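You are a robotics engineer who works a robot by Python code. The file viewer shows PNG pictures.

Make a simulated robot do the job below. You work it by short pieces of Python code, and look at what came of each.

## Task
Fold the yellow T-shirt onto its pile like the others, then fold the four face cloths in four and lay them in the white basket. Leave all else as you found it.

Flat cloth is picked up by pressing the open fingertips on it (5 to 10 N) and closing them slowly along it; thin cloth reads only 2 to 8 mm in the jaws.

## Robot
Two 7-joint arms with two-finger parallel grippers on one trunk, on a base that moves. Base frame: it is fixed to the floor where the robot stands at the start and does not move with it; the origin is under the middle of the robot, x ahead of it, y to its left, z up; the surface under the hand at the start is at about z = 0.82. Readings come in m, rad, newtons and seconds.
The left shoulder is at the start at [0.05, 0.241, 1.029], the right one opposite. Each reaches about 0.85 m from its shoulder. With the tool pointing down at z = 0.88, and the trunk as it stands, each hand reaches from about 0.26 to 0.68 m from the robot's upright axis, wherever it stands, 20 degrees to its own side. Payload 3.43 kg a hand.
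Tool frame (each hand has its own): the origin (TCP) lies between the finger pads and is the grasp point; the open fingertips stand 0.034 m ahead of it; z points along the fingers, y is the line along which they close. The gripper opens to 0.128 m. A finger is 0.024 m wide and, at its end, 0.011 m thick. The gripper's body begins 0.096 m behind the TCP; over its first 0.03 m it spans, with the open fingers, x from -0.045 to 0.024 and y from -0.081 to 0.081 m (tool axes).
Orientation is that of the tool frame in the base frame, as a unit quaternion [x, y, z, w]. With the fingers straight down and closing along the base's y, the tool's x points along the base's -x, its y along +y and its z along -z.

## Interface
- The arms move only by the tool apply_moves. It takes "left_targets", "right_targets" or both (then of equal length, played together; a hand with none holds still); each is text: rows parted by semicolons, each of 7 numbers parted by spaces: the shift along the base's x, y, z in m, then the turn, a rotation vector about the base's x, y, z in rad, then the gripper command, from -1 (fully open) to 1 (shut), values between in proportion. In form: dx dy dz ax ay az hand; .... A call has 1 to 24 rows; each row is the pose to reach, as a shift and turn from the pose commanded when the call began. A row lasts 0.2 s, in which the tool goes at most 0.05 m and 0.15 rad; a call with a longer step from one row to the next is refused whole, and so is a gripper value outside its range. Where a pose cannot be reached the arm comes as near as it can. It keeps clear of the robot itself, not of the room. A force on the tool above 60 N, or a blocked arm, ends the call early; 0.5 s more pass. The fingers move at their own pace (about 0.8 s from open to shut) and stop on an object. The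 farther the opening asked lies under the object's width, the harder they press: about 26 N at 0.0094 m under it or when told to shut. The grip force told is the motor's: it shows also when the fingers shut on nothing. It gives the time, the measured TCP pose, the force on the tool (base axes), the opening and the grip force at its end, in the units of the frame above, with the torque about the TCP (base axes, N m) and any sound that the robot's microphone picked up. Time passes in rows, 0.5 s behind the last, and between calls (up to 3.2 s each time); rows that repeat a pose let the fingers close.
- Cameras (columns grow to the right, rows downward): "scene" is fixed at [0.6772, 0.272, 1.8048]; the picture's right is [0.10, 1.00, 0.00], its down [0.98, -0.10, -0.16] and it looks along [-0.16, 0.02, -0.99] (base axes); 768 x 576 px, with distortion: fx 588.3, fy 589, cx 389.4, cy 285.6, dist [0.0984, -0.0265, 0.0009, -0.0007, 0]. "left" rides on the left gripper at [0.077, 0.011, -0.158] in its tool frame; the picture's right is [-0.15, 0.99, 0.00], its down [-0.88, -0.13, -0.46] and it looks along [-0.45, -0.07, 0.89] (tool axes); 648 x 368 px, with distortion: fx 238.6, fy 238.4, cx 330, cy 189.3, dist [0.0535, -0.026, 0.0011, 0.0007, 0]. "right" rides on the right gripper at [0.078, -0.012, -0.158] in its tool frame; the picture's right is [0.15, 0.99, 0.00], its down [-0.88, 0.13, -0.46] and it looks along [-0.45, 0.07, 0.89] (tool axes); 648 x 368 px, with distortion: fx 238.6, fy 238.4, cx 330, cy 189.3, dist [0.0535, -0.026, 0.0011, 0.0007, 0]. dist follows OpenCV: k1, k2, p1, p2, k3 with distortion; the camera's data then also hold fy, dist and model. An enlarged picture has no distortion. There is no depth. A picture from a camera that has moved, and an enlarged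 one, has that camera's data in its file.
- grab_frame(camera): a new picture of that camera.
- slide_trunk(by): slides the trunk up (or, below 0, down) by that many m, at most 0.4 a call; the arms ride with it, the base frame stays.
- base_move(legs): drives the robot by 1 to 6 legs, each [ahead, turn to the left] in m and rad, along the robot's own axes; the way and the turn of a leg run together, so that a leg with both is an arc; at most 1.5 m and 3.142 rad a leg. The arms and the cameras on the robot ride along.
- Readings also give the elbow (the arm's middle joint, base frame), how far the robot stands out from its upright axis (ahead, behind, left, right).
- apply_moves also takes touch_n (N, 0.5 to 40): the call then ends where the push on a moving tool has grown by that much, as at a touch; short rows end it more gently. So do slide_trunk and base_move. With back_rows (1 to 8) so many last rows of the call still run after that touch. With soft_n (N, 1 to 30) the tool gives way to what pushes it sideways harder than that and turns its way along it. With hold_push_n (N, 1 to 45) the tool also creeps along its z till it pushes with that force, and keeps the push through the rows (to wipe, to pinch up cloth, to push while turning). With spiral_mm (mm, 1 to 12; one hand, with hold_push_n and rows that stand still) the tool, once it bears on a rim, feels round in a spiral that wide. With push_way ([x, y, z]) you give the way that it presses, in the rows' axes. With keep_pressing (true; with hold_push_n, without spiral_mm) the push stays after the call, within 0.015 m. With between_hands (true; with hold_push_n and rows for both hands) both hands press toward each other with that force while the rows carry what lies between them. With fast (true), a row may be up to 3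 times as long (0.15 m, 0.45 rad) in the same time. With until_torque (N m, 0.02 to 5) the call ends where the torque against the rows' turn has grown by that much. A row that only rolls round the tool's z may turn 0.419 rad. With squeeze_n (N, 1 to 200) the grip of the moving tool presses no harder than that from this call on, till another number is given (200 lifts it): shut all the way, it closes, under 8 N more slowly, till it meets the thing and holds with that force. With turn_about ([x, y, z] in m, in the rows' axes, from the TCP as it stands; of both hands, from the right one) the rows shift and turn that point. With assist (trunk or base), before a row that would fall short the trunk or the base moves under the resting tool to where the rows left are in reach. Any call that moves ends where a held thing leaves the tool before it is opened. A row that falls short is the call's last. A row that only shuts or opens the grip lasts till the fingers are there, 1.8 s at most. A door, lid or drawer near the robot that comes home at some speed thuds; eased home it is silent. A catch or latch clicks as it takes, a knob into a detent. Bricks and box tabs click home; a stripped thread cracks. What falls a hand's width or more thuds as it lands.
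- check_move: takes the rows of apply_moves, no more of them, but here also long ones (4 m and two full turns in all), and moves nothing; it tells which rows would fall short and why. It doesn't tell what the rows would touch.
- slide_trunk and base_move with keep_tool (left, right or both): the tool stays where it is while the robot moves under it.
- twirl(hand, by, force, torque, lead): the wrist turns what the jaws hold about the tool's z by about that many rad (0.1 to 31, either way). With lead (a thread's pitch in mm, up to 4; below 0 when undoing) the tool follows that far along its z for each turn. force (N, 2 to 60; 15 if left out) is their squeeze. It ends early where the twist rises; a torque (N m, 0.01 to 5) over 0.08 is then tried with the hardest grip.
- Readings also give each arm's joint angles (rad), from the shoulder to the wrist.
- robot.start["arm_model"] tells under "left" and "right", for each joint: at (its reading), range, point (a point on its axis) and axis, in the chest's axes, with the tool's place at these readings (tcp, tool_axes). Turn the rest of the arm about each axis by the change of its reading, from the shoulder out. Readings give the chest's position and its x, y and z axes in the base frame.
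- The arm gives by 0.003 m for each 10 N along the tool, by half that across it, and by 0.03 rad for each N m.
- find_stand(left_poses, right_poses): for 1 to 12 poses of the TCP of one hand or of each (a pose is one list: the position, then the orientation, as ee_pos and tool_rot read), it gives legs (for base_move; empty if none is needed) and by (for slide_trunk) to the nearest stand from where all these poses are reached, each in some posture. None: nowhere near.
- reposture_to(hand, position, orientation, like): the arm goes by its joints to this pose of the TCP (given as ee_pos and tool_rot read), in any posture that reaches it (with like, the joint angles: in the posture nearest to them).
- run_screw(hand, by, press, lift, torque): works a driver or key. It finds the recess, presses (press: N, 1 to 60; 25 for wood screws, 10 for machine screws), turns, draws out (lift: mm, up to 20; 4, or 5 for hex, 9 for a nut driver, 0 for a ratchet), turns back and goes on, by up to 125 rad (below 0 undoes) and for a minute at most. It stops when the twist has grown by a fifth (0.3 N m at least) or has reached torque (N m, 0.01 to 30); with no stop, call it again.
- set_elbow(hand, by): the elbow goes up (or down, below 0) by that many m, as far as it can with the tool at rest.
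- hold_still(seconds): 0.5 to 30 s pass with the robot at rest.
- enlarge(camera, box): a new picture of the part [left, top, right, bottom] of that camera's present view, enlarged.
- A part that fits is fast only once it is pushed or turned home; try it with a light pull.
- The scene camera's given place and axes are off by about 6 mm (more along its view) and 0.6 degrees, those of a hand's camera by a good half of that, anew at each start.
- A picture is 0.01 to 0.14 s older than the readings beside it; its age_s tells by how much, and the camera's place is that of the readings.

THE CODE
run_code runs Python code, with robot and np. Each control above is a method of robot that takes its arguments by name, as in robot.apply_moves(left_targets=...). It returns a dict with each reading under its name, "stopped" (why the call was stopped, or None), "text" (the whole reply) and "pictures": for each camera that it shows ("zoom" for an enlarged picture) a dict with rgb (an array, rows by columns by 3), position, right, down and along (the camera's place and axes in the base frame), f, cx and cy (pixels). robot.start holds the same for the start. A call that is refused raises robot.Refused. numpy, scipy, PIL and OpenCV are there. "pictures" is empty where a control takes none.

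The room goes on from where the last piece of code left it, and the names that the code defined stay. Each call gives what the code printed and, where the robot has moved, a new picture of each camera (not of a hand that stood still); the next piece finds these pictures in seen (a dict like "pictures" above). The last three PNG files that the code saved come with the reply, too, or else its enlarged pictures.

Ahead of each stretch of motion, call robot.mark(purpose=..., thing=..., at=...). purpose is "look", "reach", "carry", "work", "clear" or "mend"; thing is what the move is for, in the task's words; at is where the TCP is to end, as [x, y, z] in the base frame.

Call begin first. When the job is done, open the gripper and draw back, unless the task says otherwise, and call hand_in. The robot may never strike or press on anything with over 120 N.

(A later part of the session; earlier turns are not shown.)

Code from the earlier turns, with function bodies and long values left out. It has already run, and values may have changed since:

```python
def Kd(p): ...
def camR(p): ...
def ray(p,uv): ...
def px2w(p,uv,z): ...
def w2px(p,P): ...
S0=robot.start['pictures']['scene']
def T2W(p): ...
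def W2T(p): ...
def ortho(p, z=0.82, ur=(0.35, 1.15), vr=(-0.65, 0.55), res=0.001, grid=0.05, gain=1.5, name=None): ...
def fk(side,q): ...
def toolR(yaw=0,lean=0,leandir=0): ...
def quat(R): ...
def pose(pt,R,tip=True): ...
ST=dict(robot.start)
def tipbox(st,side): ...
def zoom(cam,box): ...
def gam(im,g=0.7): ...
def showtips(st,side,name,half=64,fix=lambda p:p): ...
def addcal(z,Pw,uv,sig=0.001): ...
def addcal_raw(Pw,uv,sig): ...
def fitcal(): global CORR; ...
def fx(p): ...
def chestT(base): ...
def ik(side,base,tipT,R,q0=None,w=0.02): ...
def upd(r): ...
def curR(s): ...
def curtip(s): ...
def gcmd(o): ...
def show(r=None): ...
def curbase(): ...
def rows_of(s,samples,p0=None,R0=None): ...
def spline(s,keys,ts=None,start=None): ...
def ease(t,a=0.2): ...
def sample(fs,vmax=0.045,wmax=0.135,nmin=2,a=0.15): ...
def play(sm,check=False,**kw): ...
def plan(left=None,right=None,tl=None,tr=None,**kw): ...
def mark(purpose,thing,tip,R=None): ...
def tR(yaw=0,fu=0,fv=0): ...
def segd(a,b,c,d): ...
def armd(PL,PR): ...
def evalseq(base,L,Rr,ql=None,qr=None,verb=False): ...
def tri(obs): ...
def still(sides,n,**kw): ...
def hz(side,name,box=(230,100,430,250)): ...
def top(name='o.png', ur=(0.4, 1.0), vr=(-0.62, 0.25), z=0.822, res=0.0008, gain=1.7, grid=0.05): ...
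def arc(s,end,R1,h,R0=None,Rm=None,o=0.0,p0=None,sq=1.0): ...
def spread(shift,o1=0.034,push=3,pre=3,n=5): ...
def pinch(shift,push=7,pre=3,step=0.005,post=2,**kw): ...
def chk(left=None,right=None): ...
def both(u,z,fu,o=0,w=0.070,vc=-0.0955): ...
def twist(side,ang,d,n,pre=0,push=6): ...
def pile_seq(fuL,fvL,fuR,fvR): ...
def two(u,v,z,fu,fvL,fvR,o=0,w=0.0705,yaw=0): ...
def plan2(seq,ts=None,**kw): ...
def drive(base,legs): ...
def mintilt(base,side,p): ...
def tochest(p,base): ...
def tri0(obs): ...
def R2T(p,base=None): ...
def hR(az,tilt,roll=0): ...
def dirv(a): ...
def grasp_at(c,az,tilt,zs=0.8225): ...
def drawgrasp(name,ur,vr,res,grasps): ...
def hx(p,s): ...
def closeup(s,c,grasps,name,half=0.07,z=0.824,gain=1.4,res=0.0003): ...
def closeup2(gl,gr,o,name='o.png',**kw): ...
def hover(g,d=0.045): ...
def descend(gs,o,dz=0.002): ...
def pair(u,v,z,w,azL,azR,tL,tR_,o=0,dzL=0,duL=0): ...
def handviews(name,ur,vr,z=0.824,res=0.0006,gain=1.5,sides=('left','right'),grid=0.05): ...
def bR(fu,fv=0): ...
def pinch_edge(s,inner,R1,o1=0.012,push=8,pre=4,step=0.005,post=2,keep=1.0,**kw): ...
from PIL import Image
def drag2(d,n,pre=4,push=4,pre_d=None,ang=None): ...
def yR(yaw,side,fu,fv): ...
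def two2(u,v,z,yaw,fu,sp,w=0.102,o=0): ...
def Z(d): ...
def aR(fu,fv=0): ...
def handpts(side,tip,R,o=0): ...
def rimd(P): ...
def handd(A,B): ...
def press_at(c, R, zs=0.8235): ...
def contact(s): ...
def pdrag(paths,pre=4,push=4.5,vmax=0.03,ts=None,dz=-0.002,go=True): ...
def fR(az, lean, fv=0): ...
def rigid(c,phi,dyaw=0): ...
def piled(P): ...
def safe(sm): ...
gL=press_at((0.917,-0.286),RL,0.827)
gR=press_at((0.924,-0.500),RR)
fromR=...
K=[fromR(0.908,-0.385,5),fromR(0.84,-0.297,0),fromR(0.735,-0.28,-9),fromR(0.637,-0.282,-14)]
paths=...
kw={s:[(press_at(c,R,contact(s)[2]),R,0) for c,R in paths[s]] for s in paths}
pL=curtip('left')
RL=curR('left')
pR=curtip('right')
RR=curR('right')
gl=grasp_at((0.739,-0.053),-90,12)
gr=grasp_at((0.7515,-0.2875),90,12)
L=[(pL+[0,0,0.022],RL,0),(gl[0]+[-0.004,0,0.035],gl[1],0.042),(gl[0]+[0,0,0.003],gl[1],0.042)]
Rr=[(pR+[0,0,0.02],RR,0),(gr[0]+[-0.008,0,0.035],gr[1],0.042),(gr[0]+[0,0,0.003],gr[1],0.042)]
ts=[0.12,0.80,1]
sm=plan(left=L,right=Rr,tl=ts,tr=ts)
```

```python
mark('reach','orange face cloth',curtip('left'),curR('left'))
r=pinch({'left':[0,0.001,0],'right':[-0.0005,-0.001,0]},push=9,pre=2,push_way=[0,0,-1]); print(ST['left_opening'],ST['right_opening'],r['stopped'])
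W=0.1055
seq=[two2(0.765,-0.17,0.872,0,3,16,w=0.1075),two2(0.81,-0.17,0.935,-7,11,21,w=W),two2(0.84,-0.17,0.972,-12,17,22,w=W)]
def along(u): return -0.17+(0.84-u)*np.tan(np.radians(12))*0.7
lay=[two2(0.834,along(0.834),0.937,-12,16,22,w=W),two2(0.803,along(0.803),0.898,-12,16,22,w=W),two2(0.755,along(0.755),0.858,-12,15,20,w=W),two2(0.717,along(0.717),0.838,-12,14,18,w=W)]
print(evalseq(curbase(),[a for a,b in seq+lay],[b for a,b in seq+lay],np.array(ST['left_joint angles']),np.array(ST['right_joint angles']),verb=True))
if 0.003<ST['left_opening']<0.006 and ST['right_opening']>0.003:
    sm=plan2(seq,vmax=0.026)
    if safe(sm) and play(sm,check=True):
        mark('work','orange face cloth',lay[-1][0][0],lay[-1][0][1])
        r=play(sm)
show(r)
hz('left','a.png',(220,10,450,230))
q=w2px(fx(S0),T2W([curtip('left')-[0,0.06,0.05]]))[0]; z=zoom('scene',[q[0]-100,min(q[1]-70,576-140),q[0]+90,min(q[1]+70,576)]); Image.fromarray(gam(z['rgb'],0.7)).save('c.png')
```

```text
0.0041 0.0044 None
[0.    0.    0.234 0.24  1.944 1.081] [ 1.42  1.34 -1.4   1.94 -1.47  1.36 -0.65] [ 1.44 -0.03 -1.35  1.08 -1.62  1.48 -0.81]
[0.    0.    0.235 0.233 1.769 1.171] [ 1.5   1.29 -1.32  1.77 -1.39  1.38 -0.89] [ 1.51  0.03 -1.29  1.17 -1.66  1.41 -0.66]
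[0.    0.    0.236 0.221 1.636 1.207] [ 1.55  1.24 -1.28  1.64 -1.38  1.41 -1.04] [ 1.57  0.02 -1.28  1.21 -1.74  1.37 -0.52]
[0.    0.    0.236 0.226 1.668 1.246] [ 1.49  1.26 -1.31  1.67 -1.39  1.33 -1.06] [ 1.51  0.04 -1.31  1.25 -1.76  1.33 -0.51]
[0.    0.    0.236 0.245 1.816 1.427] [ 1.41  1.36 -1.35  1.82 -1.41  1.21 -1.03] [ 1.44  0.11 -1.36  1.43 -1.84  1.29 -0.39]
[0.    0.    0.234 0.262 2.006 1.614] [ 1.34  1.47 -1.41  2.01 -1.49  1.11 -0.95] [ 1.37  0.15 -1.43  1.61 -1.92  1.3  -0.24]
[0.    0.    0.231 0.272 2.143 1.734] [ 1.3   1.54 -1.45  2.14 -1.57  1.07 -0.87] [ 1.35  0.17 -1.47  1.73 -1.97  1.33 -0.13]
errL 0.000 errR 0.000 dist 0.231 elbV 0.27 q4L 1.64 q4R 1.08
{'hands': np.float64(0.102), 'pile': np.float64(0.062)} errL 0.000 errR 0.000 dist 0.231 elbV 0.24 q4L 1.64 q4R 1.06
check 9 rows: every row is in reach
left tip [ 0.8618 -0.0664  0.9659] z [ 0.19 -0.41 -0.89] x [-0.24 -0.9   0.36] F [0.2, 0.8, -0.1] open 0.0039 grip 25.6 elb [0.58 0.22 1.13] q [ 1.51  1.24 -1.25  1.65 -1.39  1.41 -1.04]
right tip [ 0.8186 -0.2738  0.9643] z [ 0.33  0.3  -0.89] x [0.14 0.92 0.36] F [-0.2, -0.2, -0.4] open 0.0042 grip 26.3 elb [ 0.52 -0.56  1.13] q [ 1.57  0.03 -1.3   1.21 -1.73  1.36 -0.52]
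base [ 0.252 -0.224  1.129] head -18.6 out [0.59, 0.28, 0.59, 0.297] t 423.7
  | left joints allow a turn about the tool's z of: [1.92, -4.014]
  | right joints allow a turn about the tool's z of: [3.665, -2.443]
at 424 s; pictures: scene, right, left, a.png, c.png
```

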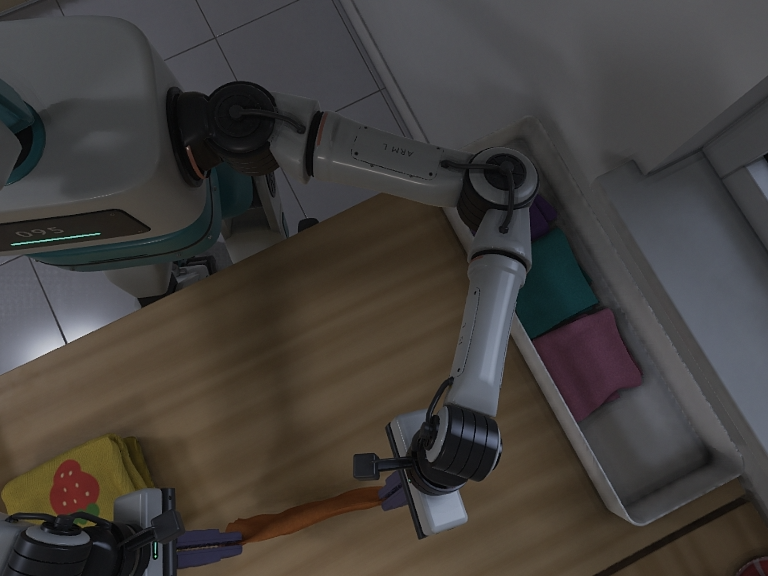

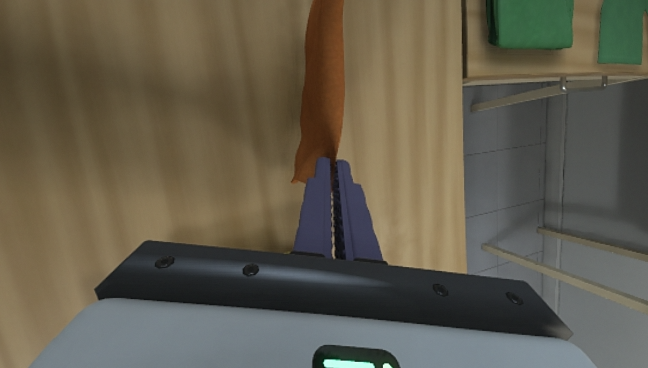

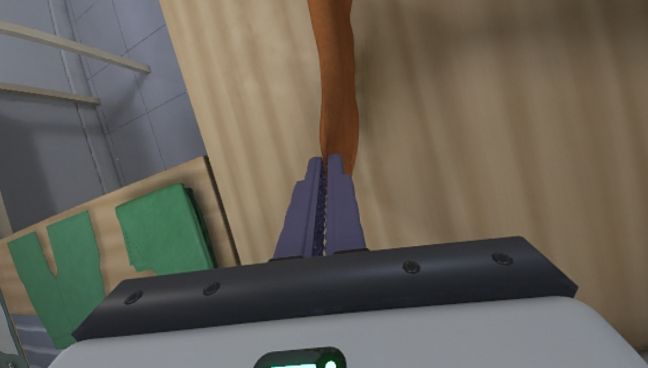

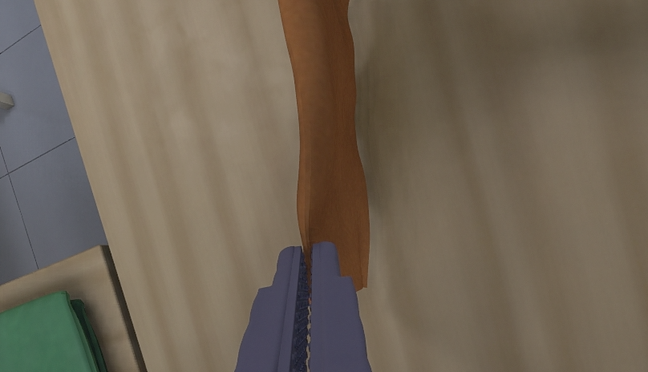

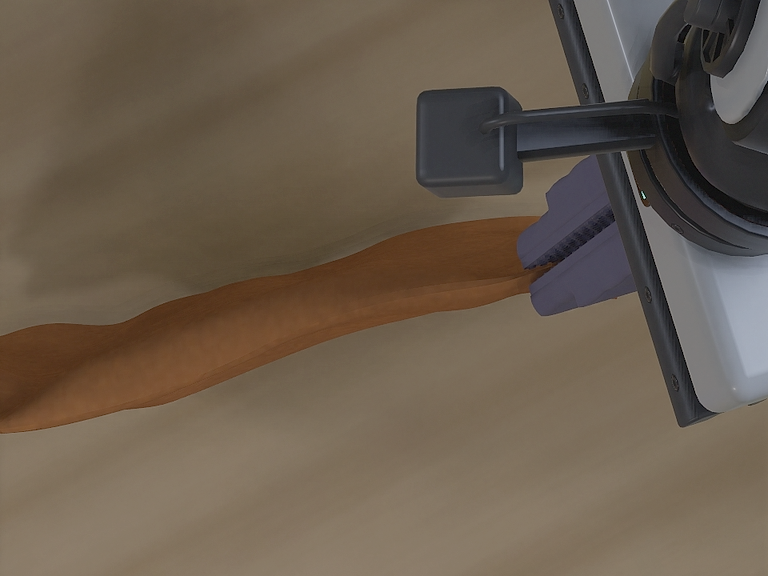

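```python
zl=hz('left','a.png',(325,140,385,200))
sm=plan2(lay,vmax=0.022)
if safe(sm) and play(sm,check=True):
    r=play(sm); show(r)
    top('c.png',ur=(0.62,0.92),vr=(-0.34,0.04),res=0.0004)
    hz('left','b.png',(200,100,400,240))
```

```text
{'hands': np.float64(0.129), 'pile': np.float64(0.069)} errL 0.000 errR 0.000 dist 0.231 elbV 0.27 q4L 1.65 q4R 1.22
check 11 rows: every row is in reach
left tip [ 0.7352 -0.0471  0.838 ] z [ 0.16 -0.34 -0.93] x [-0.23 -0.93  0.3 ] F [-0.3, -0.6, -0.1] open 0.0038 grip 26.1 elb [0.5  0.27 1.12] q [ 1.22  1.55 -1.36  2.16 -1.58  1.08 -0.86]
right tip [ 0.6948 -0.2557  0.839 ] z [ 0.29  0.24 -0.93] x [0.16 0.94 0.3 ] F [-0.2, 0.3, -0.2] open 0.0042 grip 25.5 elb [ 0.5  -0.6   1.07] q [ 1.37  0.17 -1.49  1.75 -1.96  1.31 -0.11]
base [ 0.252 -0.224  1.129] head -18.6 out [0.47, 0.28, 0.612, 0.322] t 427.7
  | left joints allow a turn about the tool's z of: [2.094, -3.84]
  | right joints allow a turn about the tool's z of: [3.665, -2.967]
at 428 s; pictures: scene, right, left, a.png, c.png, b.png
```

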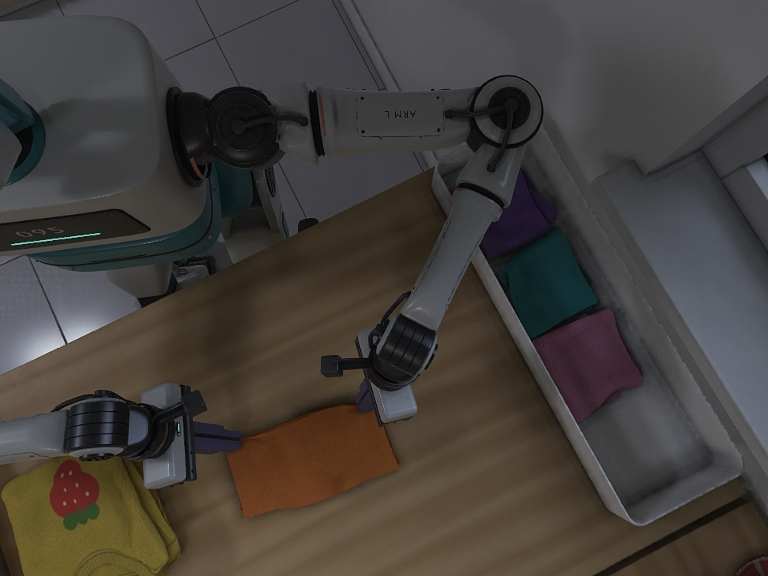

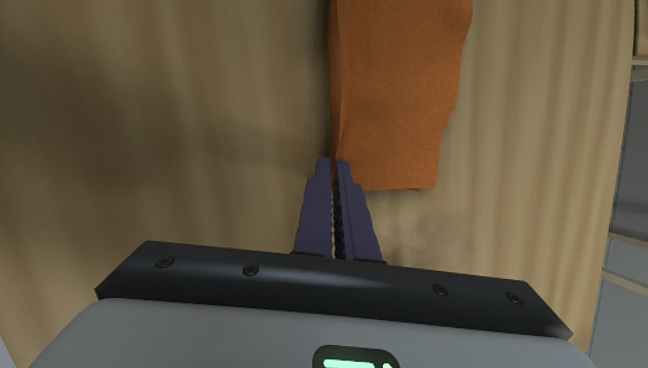

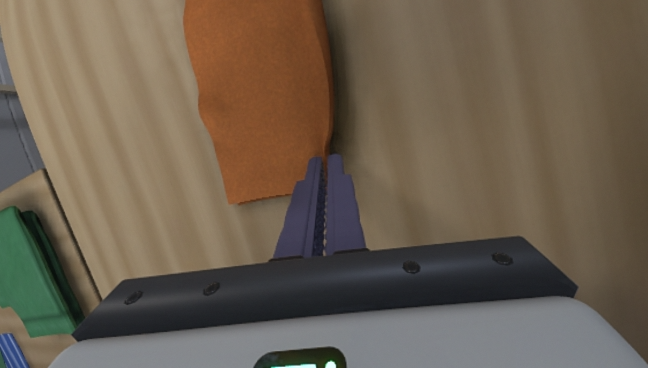

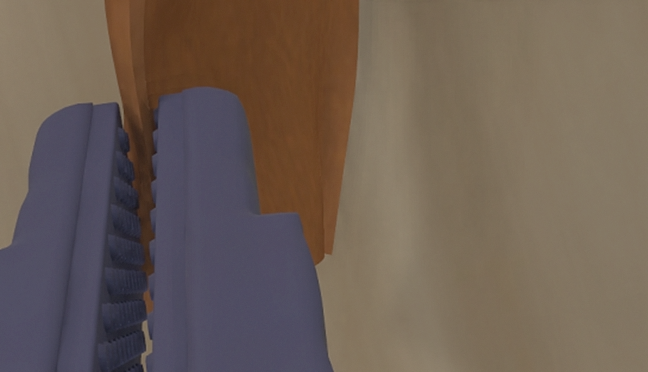

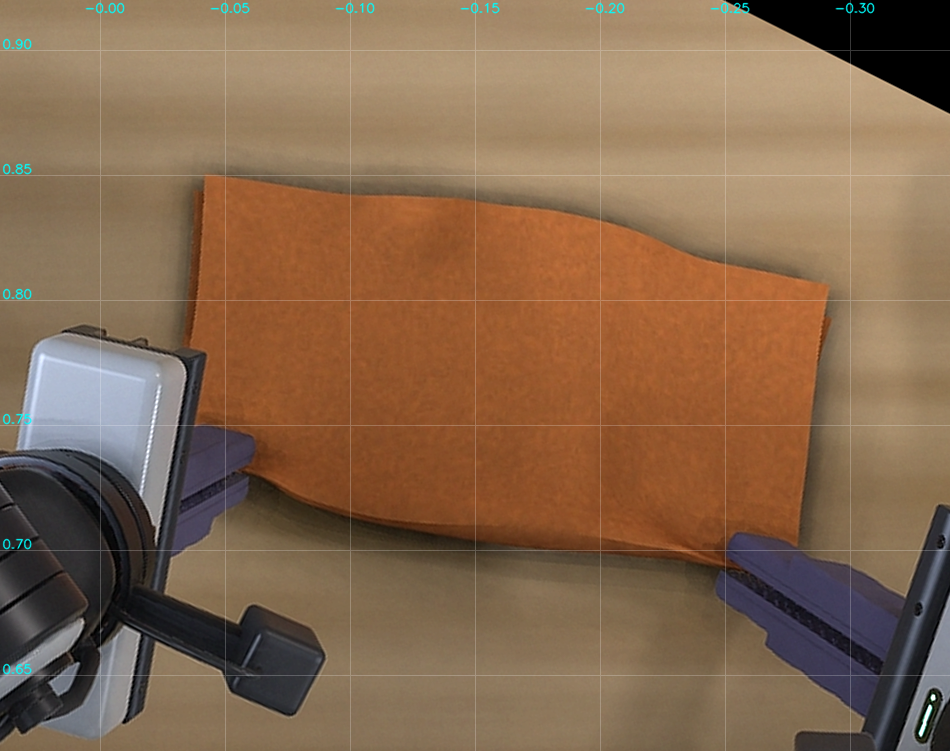

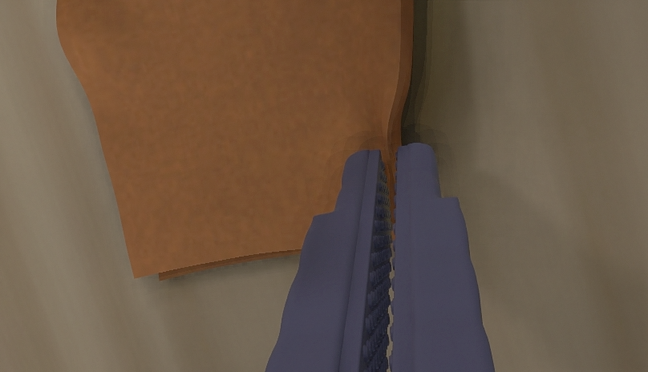

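```python
pL=curtip('left'); RL=curR('left'); pR=curtip('right'); RR=curR('right')
R0=fR(-8,0,-8)
L=[(pL+[-0.004,0.001,0.0],RL,0.026),(pL+[-0.022,0.007,0.006],yR(-12,'left',11,-18),0.026),(pL+[-0.026,0.006,0.035],yR(-12,'left',8,-18),0.026),(np.array([0.775,-0.035,0.872]),R0,0.04)]
Rr=[(pR+[-0.004,0.0,0.0],RR,0.026),(pR+[-0.022,-0.002,0.006],RR,0.026),(pR+[-0.026,-0.006,0.04],RR,0.026),(np.array([0.68,-0.55,1.0]),hR(45,12),0.08)]
fl=spline('left',L,[0.15,0.28,0.40,1]); frr=spline('right',Rr[:3]+[(np.array([0.67,-0.33,0.955]),hR(65,17),0.04)]+Rr[3:],[0.15,0.28,0.40,0.62,1])
sm=sample({'left':fl,'right':frr},a=0.1)
print(ik('right',curbase(),*Rr[-1][:2],np.array(ST['right_joint angles']))[3][3], handd(handpts('right',*Rr[-1]),handpts('left',[0.745,-0.28,0.84],fR(-10,0,25))))
if safe(sm) and play(sm,check=True):
    mark('reach','orange face cloth',L[-1][0],L[-1][1])
    r=play(sm); show(r)
    top('c.png',ur=(0.62,0.92),vr=(-0.34,0.04),res=0.0004)
    handviews('a.png',(0.66,0.90),(-0.32,0.02),res=0.0005,z=0.826,sides=('left',),grid=0.02)
```

```text
[ 0.39743278 -0.72391839  1.14832129] 0.07354089266156087
{'hands': np.float64(0.129), 'pile': np.float64(0.062)} errL 0.000 errR 0.000 dist 0.233 elbV 0.28 q4L 1.83 q4R 1.59
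check 23 rows: every row is in reach
left tip [ 0.7779 -0.0361  0.8728] z [-0.02 -0.14 -0.99] x [ 0.99 -0.14  0.  ] F [0.2, 0.0, 0.6] open 0.0396 grip 0.1 elb [0.58 0.22 1.11] q [ 1.41  1.24 -1.34  1.82 -1.51  1.56  0.76]
right tip [ 0.6811 -0.5484  1.0022] z [ 0.15  0.15 -0.98] x [0.69 0.69 0.21] F [-0.2, 0.1, -0.6] open 0.0803 grip 0.0 elb [ 0.4  -0.72  1.14] q [ 1.59  0.69 -1.16  1.59 -1.5   1.78 -0.19]
base [ 0.251 -0.223  1.131] head -18.6 out [0.566, 0.28, 0.592, 0.496] t 432.8
  | left joints allow a turn about the tool's z of: [3.665, -2.094]
  | right joints allow a turn about the tool's z of: [3.142, -2.793]
at 433 s; pictures: scene, right, left, c.png, a.png
```

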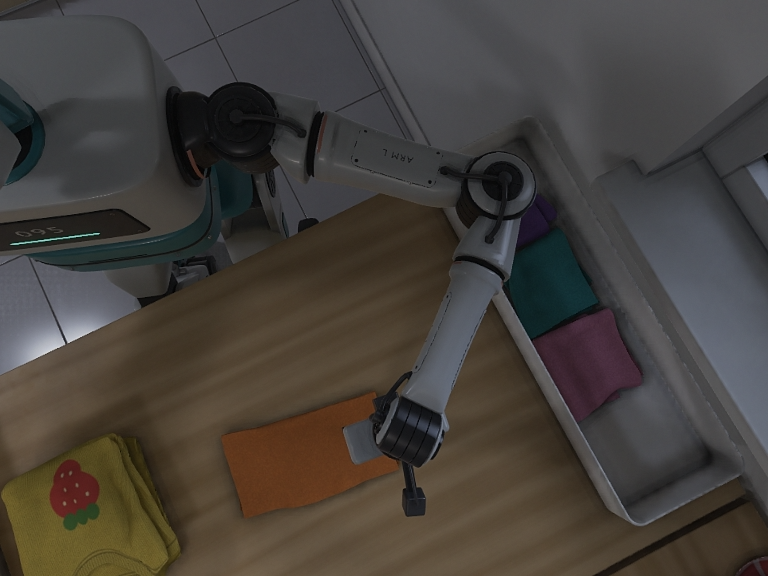

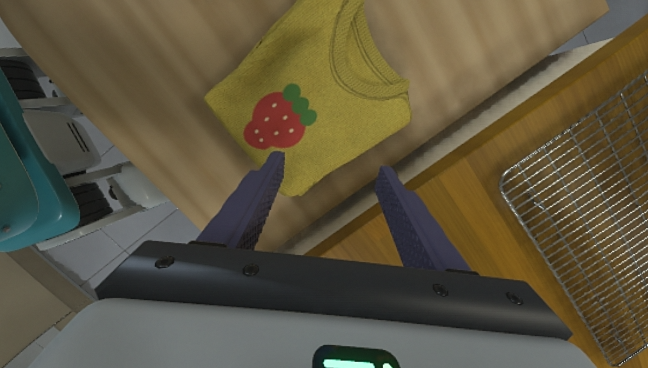

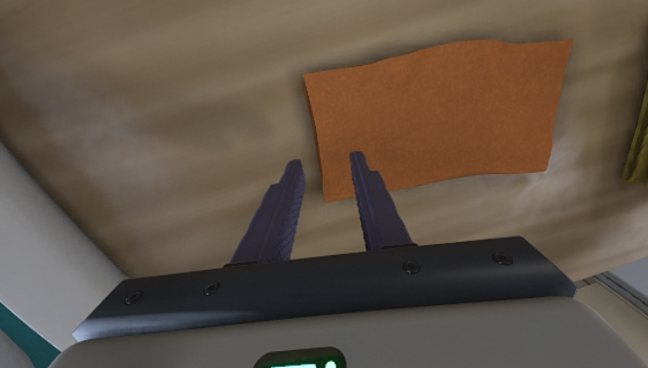

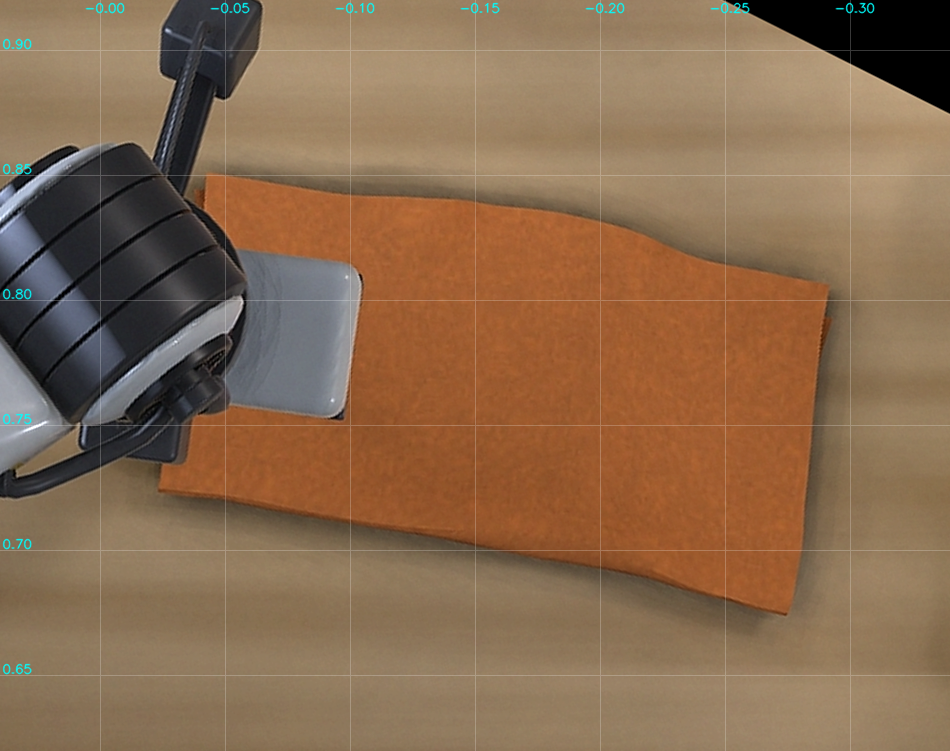

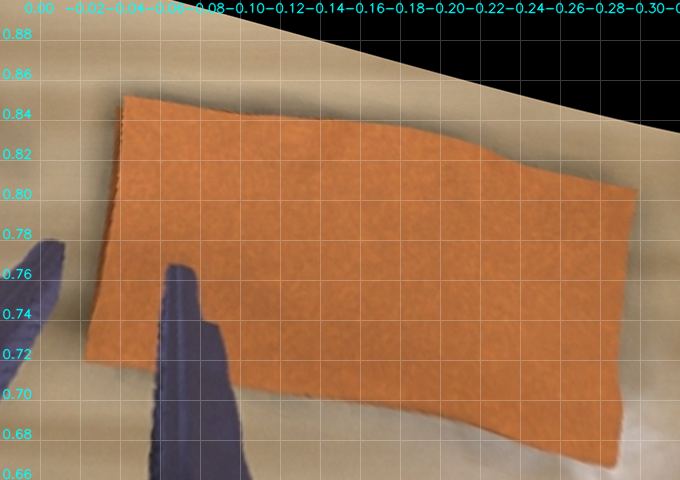

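```python
g=np.array([0.7845,-0.0425,0.8265])
sm=plan(left=[(g+[0,0,0.018],R0,0.044),(g+[0,0,0.003],R0,0.044)],vmax=0.016,nmin=4)
mark('reach','orange face cloth',g,R0)
r=play(sm); print(curtip('left'),r['stopped'])
r=pinch_edge('left',[0,-1,0],fR(-8,0,-9),o1=0.012,push=7,pre=3); show(r)
hz('left','a.png',(220,40,480,240))
handviews('b.png',(0.66,0.90),(-0.32,0.02),res=0.0005,z=0.826,sides=('left',),grid=0.05)
```

```text
[ 0.78379671 -0.04276539  0.83104614] None
left tip [ 0.782  -0.0576  0.8252] z [-0.02 -0.15 -0.99] x [ 0.99 -0.14  0.  ] F [-1.2, 2.2, 6.3] open 0.0084 grip 13.7 elb [0.59 0.21 1.1 ] q [ 1.31  1.18 -1.37  1.79 -1.57  1.44  0.78]
right tip [ 0.6804 -0.5477  1.001 ] z [ 0.15  0.15 -0.98] x [0.69 0.69 0.21] F [-0.3, 1.1, 0.4] open 0.0803 grip 0.0 elb [ 0.4  -0.72  1.14] q [ 1.59  0.69 -1.16  1.59 -1.5   1.78 -0.19]
base [ 0.251 -0.223  1.131] head -18.6 out [0.566, 0.28, 0.585, 0.496] t 441.6
  | left_mean force: [-0.7, 1.42, 7.01]
  | right_mean force: [0.38, 0.03, 0.21]
  | left joints allow a turn about the tool's z of: [3.665, -2.094]
at 442 s; pictures: scene, left, a.png, b.png
```

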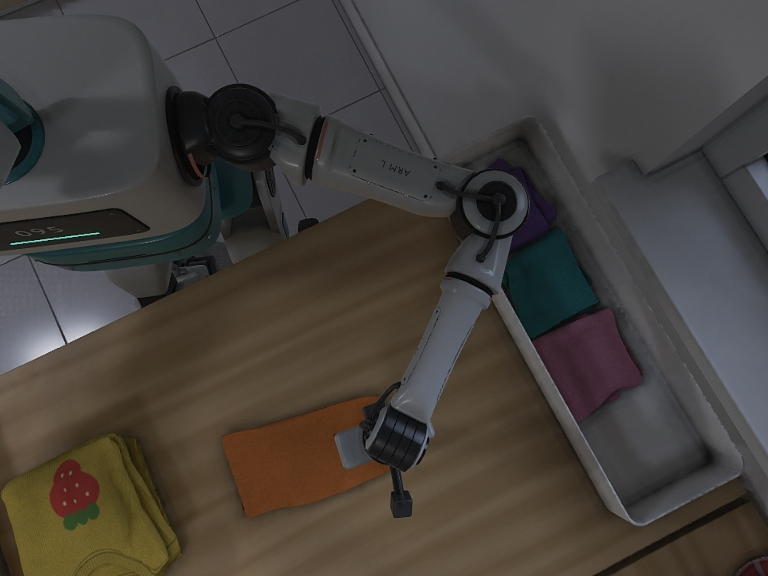

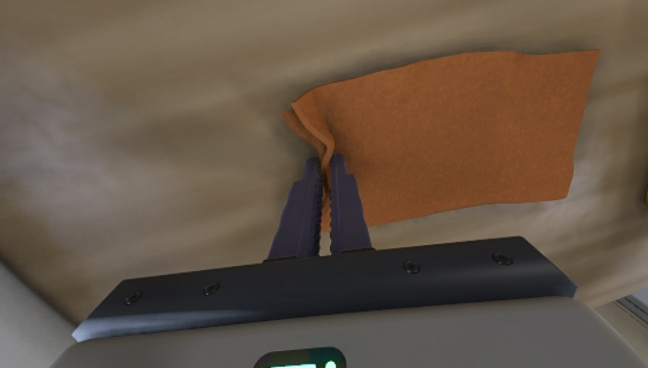

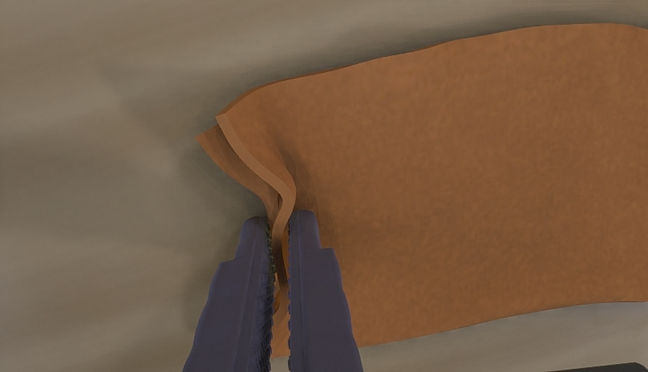

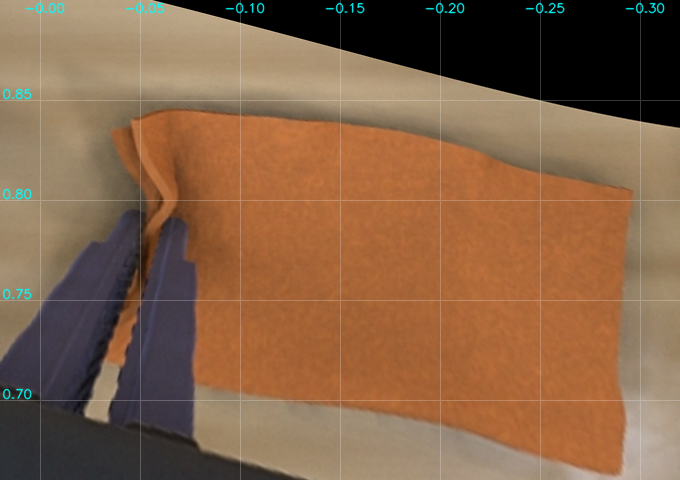

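```python
S=curtip('left'); E=np.array([0.7452,-0.2565,0.0])
def P(s,h): p=S+(E-S)*s; p[2]=0.826+h; return p
L=[(P(0.07,0.026),fR(-8,0,-9),0),(P(0.25,0.060),fR(-8,0,-5),0),(P(0.5,0.090),fR(-8,0,4),0),(P(0.76,0.072),fR(-7.5,0,17),0),(P(0.93,0.042),fR(-7,0,27),0),(P(0.99,0.024),fR(-7,0,31),0)]
sm=plan(left=L,vmax=0.024)
if safe(sm) and play(sm,check=True):
    mark('work','orange face cloth',L[-1][0],L[-1][1])
    r=play(sm); show(r)
    hz('left','a.png',(170,40,450,260))
    top('c.png',ur=(0.64,0.88),vr=(-0.36,-0.08),res=0.0004)
    handviews('b.png',(0.64,0.88),(-0.34,-0.10),res=0.0004,z=0.826,grid=0.05)
```

```text
{'hands': np.float64(0.071), 'pile': np.float64(0.027)} errL 0.000 errR 0.000 dist 0.000 elbV 0.21 q4L 1.22 q4R 0.00
check 17 rows: every row is in reach
left tip [ 0.7447 -0.2561  0.8444] z [ 0.06  0.51 -0.86] x [ 0.99 -0.12 -0.  ] F [-0.4, -0.8, 0.5] open 0.0073 grip 10.8 elb [ 0.66 -0.11  1.16] q [ 1.71  0.05 -1.98  1.23 -1.43  1.77  1.31]
right tip [ 0.6809 -0.5477  1.0005] z [ 0.15  0.15 -0.98] x [0.69 0.69 0.21] F [0.2, 0.0, 0.2] open 0.0803 grip 0.0 elb [ 0.4  -0.72  1.14] q [ 1.59  0.69 -1.16  1.59 -1.5   1.78 -0.19]
base [ 0.253 -0.224  1.129] head -18.6 out [0.598, 0.28, 0.309, 0.496] t 445.5
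  | left joints allow a turn about the tool's z of: [4.189, -1.745]
at 445 s; pictures: scene, left, a.png, c.png, b.png
```

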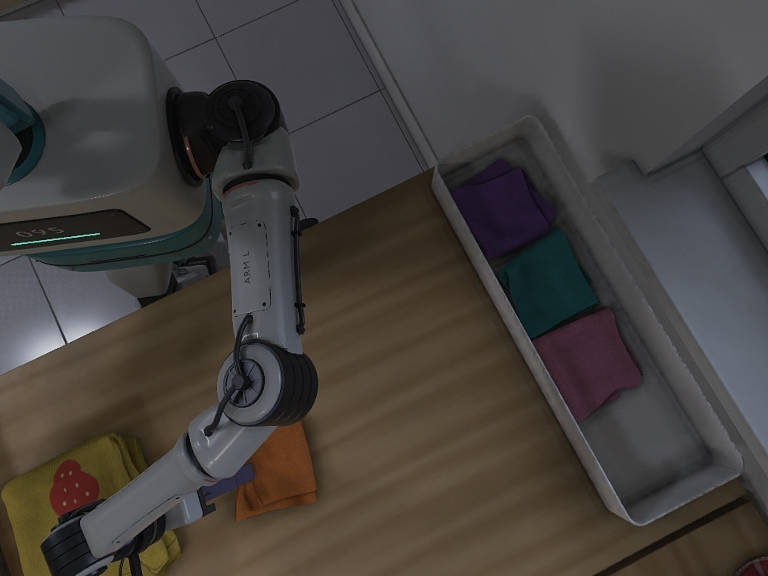

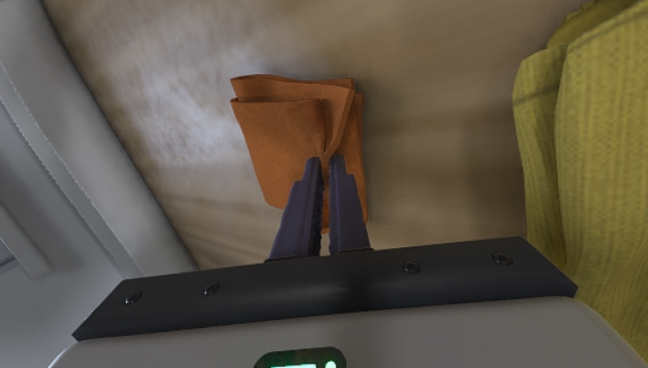

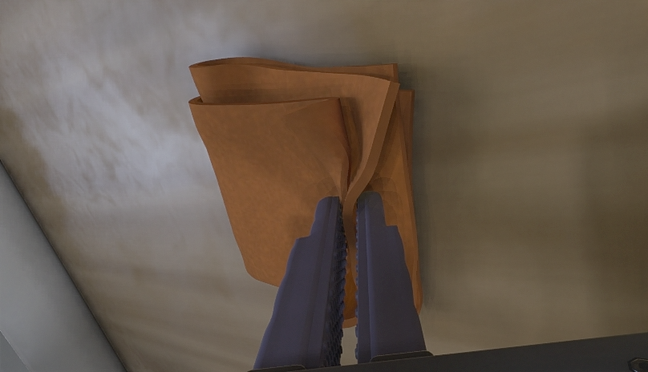

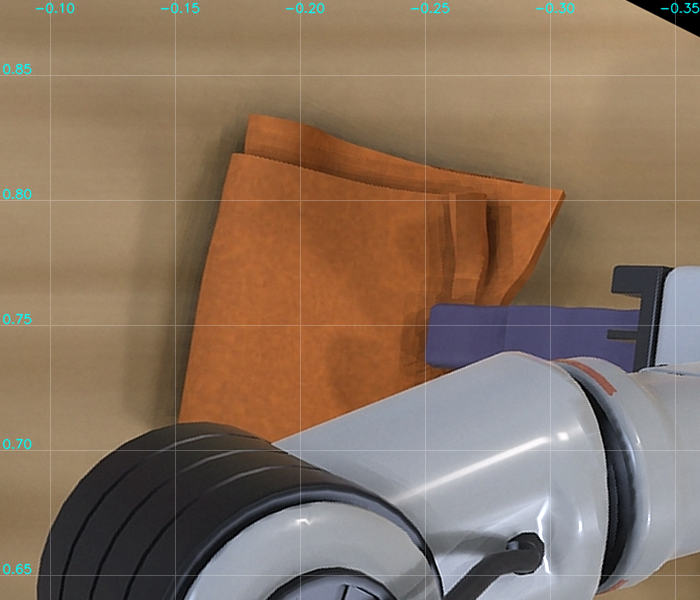

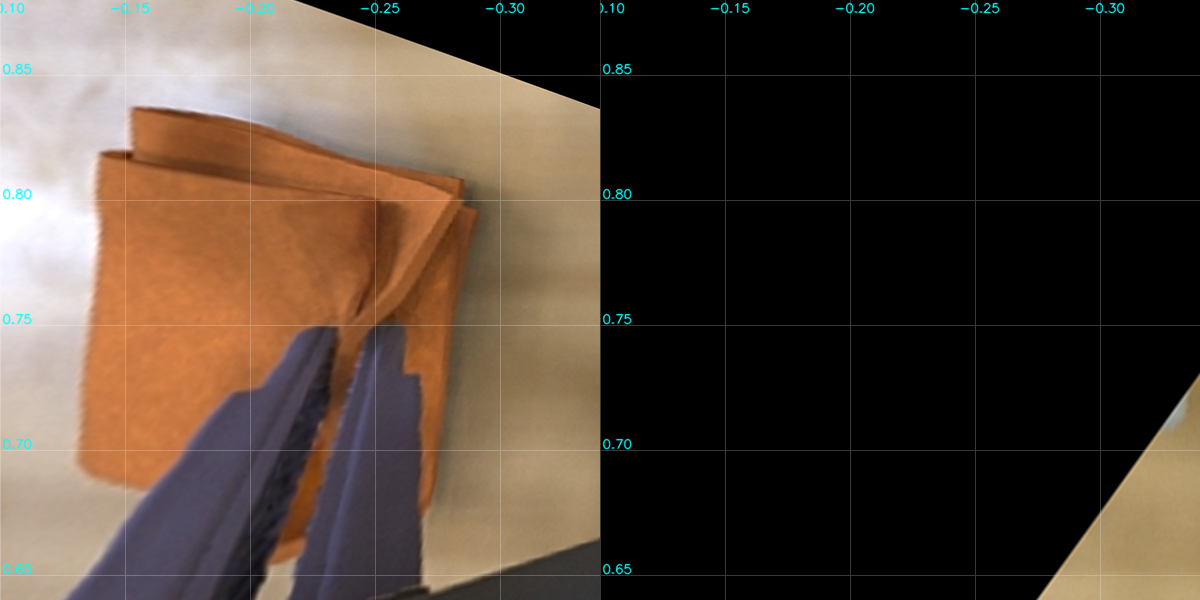

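```python
p=curtip('left')
R0=Z(-10)@bR(11)
L=[(p+[0,-0.003,-0.001],fR(-7,0,24),0.026),(p+[-0.002,-0.018,-0.002],fR(-7,0,16),0.026),(p+[-0.005,-0.046,-0.001],fR(-7,0,12),0.026),(p+[-0.008,-0.048,0.03],fR(-10,0,8),0.03),(np.array([0.69,-0.21,0.885]),R0,0.052)]
sm=plan(left=L,tl=[0.14,0.24,0.36,0.48,1],a=0.1)
if safe(sm) and play(sm,check=True):
    mark('reach','orange face cloth',L[-1][0],L[-1][1])
    r=play(sm); show(r)
    hz('left','a.png',(150,40,430,260))
    top('c.png',ur=(0.64,0.88),vr=(-0.36,-0.08),res=0.0004)
    handviews('b.png',(0.64,0.88),(-0.34,-0.10),res=0.0004,z=0.832,grid=0.05,sides=('left',))
```

```text
{'hands': np.float64(0.071), 'pile': np.float64(0.023)} errL 0.000 errR 0.000 dist 0.000 elbV 0.10 q4L 1.24 q4R 0.00
check 25 rows: every row is in reach
left tip [ 0.691  -0.2101  0.8871] z [ 0.19 -0.04 -0.98] x [-0.17 -0.99  0.  ] F [0.4, -0.1, 0.8] open 0.0524 grip 0.1 elb [0.66 0.1  1.19] q [ 1.84  0.74 -1.78  2.15 -1.62  1.43 -0.  ]
right tip [ 0.6808 -0.5479  1.0005] z [ 0.15  0.15 -0.98] x [0.69 0.69 0.21] F [-0.5, -0.3, -0.6] open 0.0803 grip 0.1 elb [ 0.4  -0.72  1.14] q [ 1.59  0.69 -1.16  1.59 -1.5   1.78 -0.19]
base [ 0.253 -0.224  1.128] head -18.6 out [0.566, 0.28, 0.5, 0.496] t 451.3
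  | left joints allow a turn about the tool's z of: [2.967, -2.967]
at 451 s; pictures: scene, left, a.png, c.png, b.png
```

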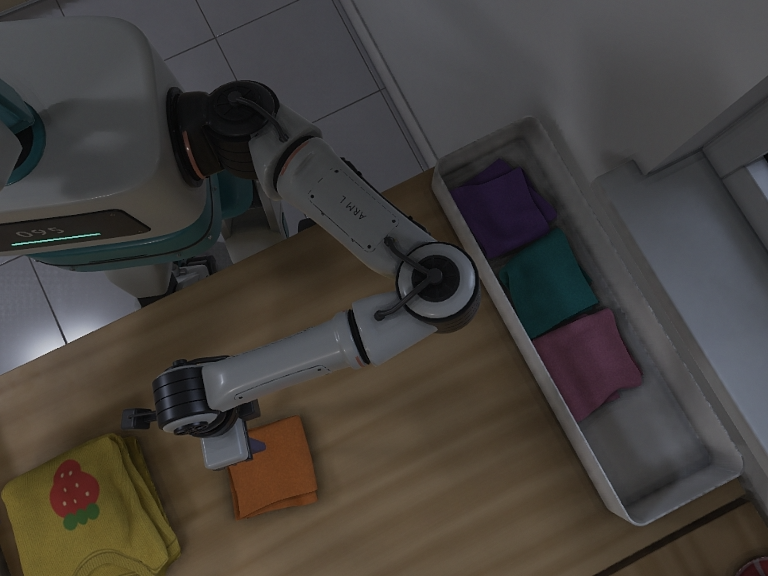

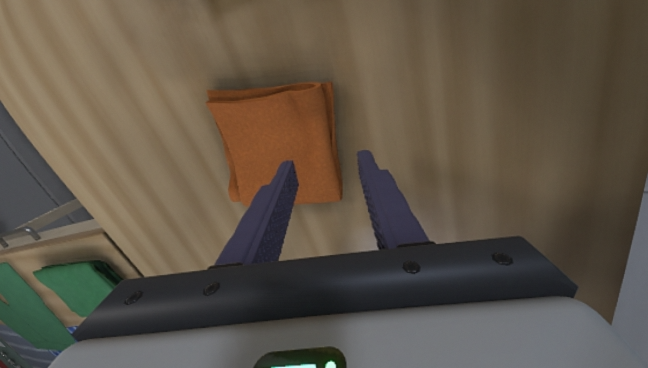

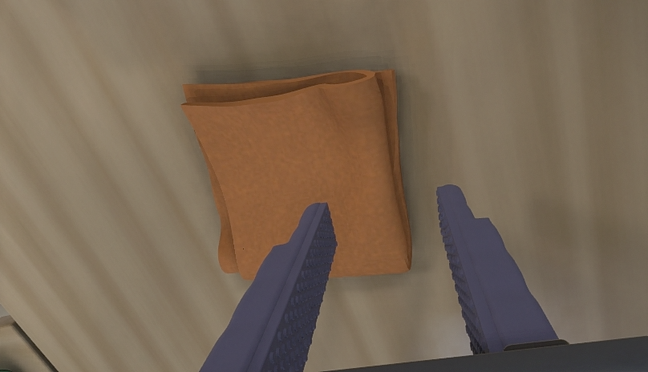

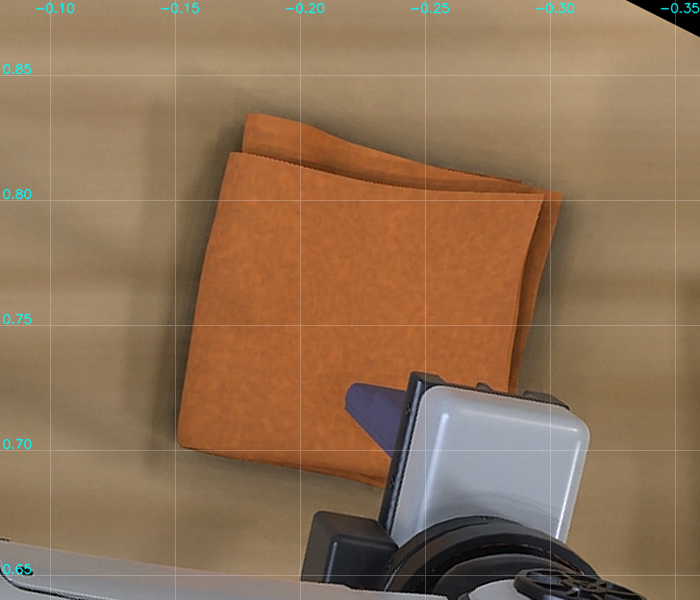

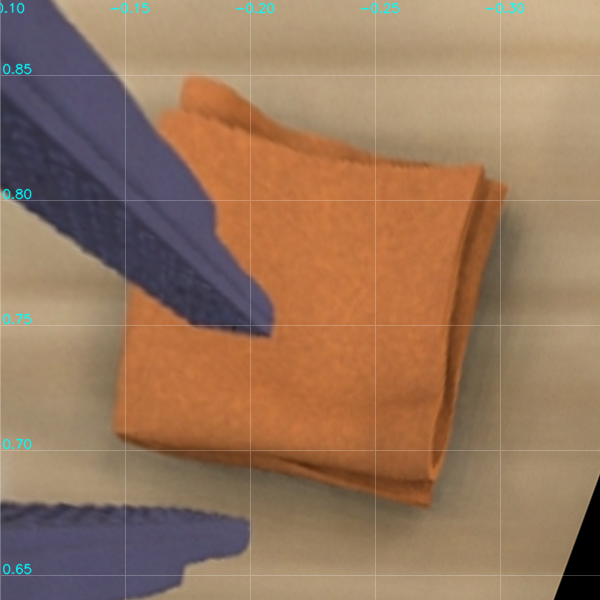

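```python
R0=Z(-11)@bR(11); R1=Z(-11)@bR(26)
g=np.array([0.7017,-0.2137,0.8285])
sm=plan(left=[(g+[-0.002,0,0.022],R0,0.052),(g+[0,0,0.004],R0,0.052)],vmax=0.016,nmin=4)
carry=[(np.array([0.725,-0.215,0.88]),Z(-11)@bR(24),0),(np.array([0.77,-0.195,0.945]),Z(-10)@bR(22),0),(np.array([0.85,-0.07,1.02]),Z(-6)@bR(28),0),(np.array([0.93,0.125,1.055]),bR(40),0),(np.array([0.988,0.285,1.048]),bR(47),0),(np.array([1.006,0.308,0.975]),bR(47),0)]
lay=[(np.array([1.018,0.309,0.933]),bR(46),0),(np.array([1.003,0.309,0.908]),bR(44),0),(np.array([0.977,0.309,0.879]),bR(41),0),(np.array([0.956,0.309,0.856]),bR(37),0),(np.array([0.946,0.309,0.844]),bR(35),0)]
print(evalseq(curbase(),[(g+[0.02,-0.004,0],R1,0)]+carry+lay,None,np.array(ST['left_joint angles']),verb=True))
if chk([(g+[0.02,-0.004,0.002],R1,0)]+carry+lay):
    mark('reach','orange face cloth',g,R0)
    r=play(sm); print(curtip('left'),r['stopped'])
    r=pinch_edge('left',[1,0,0],R1,o1=0.016,push=8,pre=4); show(r)
    hz('left','a.png',(160,40,460,260))
```

```text
[0.    0.    0.    0.087 2.253 0.   ] [ 1.69  0.71 -1.92  2.25 -2.13  1.38  0.21] 
[0.    0.    0.    0.099 2.242 0.   ] [ 1.8   0.75 -1.82  2.24 -1.92  1.42  0.1 ] 
[0.    0.    0.    0.122 2.08  0.   ] [ 1.9   0.82 -1.73  2.08 -1.71  1.48 -0.16] 
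[0.    0.    0.    0.205 1.961 0.   ] [ 2.02  1.14 -1.68  1.96 -1.7   1.53 -0.54] 
[0.    0.    0.    0.266 1.738 0.   ] [ 2.05  1.48 -1.66  1.74 -1.84  1.36 -1.  ] 
[0.    0.    0.    0.271 1.244 0.   ] [ 2.01  1.53 -1.68  1.24 -1.68  1.07 -1.55] 
[0.    0.    0.    0.268 1.123 0.   ] [ 1.87  1.51 -1.78  1.12 -1.53  0.83 -1.66] 
[0.    0.    0.    0.26  1.036 0.   ] [ 1.76  1.45 -1.83  1.04 -1.41  0.72 -1.72] 
[0.    0.    0.    0.265 1.081 0.   ] [ 1.74  1.48 -1.86  1.08 -1.41  0.71 -1.7 ] 
[0.    0.    0.    0.272 1.158 0.   ] [ 1.71  1.54 -1.88  1.16 -1.44  0.71 -1.66] 
[0.    0.    0.    0.274 1.184 0.   ] [ 1.7   1.55 -1.9   1.18 -1.45  0.74 -1.65] 
[0.    0.    0.    0.274 1.191 0.   ] [ 1.69  1.56 -1.91  1.19 -1.44  0.76 -1.64] 
errL 0.000 errR 0.000 dist 0.000 elbV 0.27 q4L 1.04 q4R 0.00
every row is in reach
[ 0.69905372 -0.2127011   0.83202948] None
left tip [ 0.7182 -0.2156  0.8293] z [ 0.43 -0.08 -0.9 ] x [-0.19 -0.98  0.  ] F [-1.8, -0.7, 7.7] open 0.0099 grip 25.6 elb [0.67 0.09 1.16] q [ 1.71  0.71 -1.94  2.26 -2.13  1.37  0.22]
right tip [ 0.6802 -0.5478  1.0008] z [ 0.15  0.15 -0.98] x [0.69 0.69 0.21] F [0.0, 0.6, 1.1] open 0.0803 grip 0.0 elb [ 0.4  -0.72  1.14] q [ 1.59  0.69 -1.16  1.59 -1.5   1.78 -0.19]
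base [ 0.251 -0.225  1.129] head -18.6 out [0.566, 0.28, 0.495, 0.496] t 456.6
  | left_mean force: [-1.77, -0.41, 7.82]
  | right_mean force: [-0.25, 0.2, 0.06]
  | left joints allow a turn about the tool's z of: [3.491, -3.316]
at 457 s; pictures: scene, left, a.png
```

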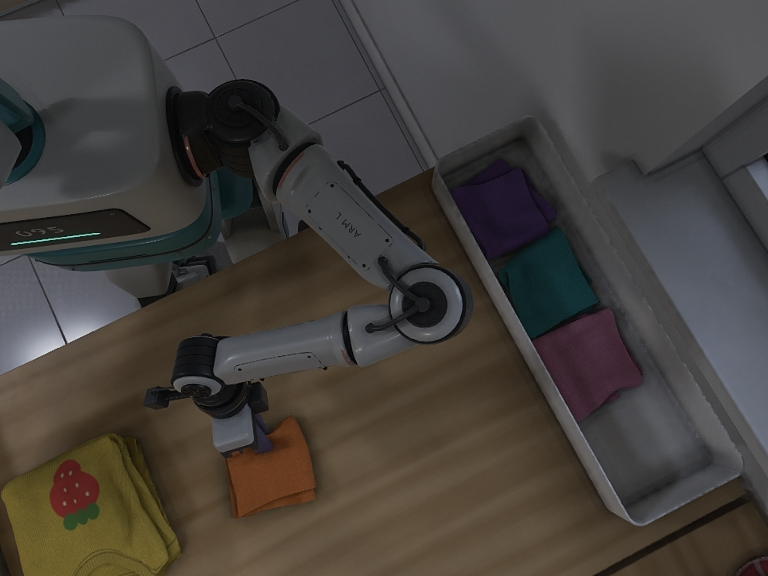

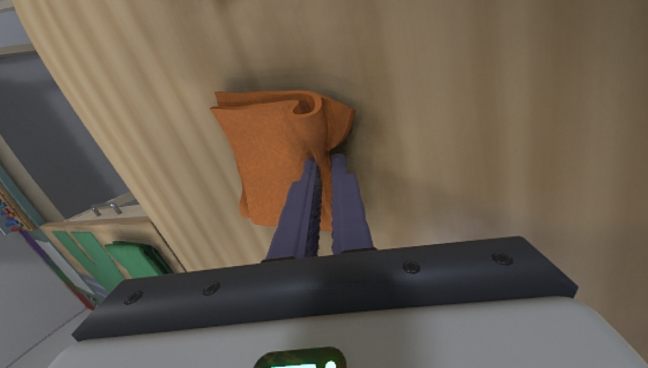

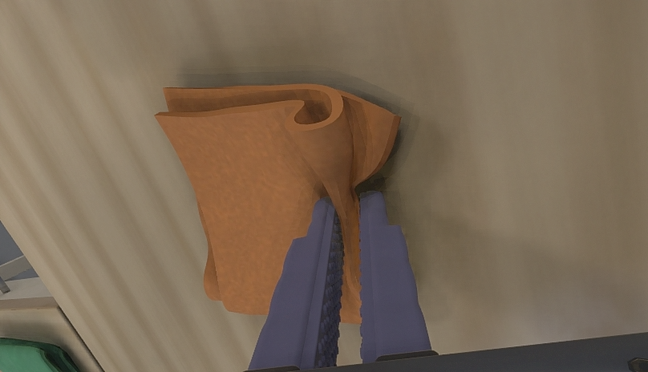

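```python
sm=plan(left=carry,vmax=0.04)
if safe(sm) and play(sm,check=True):
    mark('carry','orange face cloth',lay[-1][0],lay[-1][1])
    r=play(sm); show(r)
    hz('left','a.png',(190,40,480,260))
    z=zoom('scene',[580,400,750,540]); Image.fromarray(gam(z['rgb'],0.7)).save('c.png')
```

```text
{'hands': np.float64(0.202), 'pile': np.float64(0.119)} errL 0.000 errR 0.000 dist 0.000 elbV 0.27 q4L 1.11 q4R 0.00
check 27 rows: every row is in reach
left tip [1.0058 0.3098 0.9742] z [ 0.73 -0.   -0.68] x [-0. -1.  0.] F [-0.3, -0.8, -0.7] open 0.0092 grip 24.5 elb [0.51 0.27 1.13] q [ 1.76  1.51 -1.67  1.1  -1.52  0.84 -1.68]
right tip [ 0.6807 -0.5465  1.0015] z [ 0.15  0.15 -0.98] x [0.69 0.69 0.21] F [0.3, -0.8, 0.1] open 0.0803 grip 0.0 elb [ 0.4  -0.72  1.14] q [ 1.59  0.69 -1.16  1.59 -1.5   1.78 -0.19]
base [ 0.252 -0.224  1.128] head -18.6 out [0.566, 0.28, 0.762, 0.495] t 462.9
  | left joints allow a turn about the tool's z of: [1.222, -4.538]
at 463 s; pictures: scene, left, a.png, c.png
```

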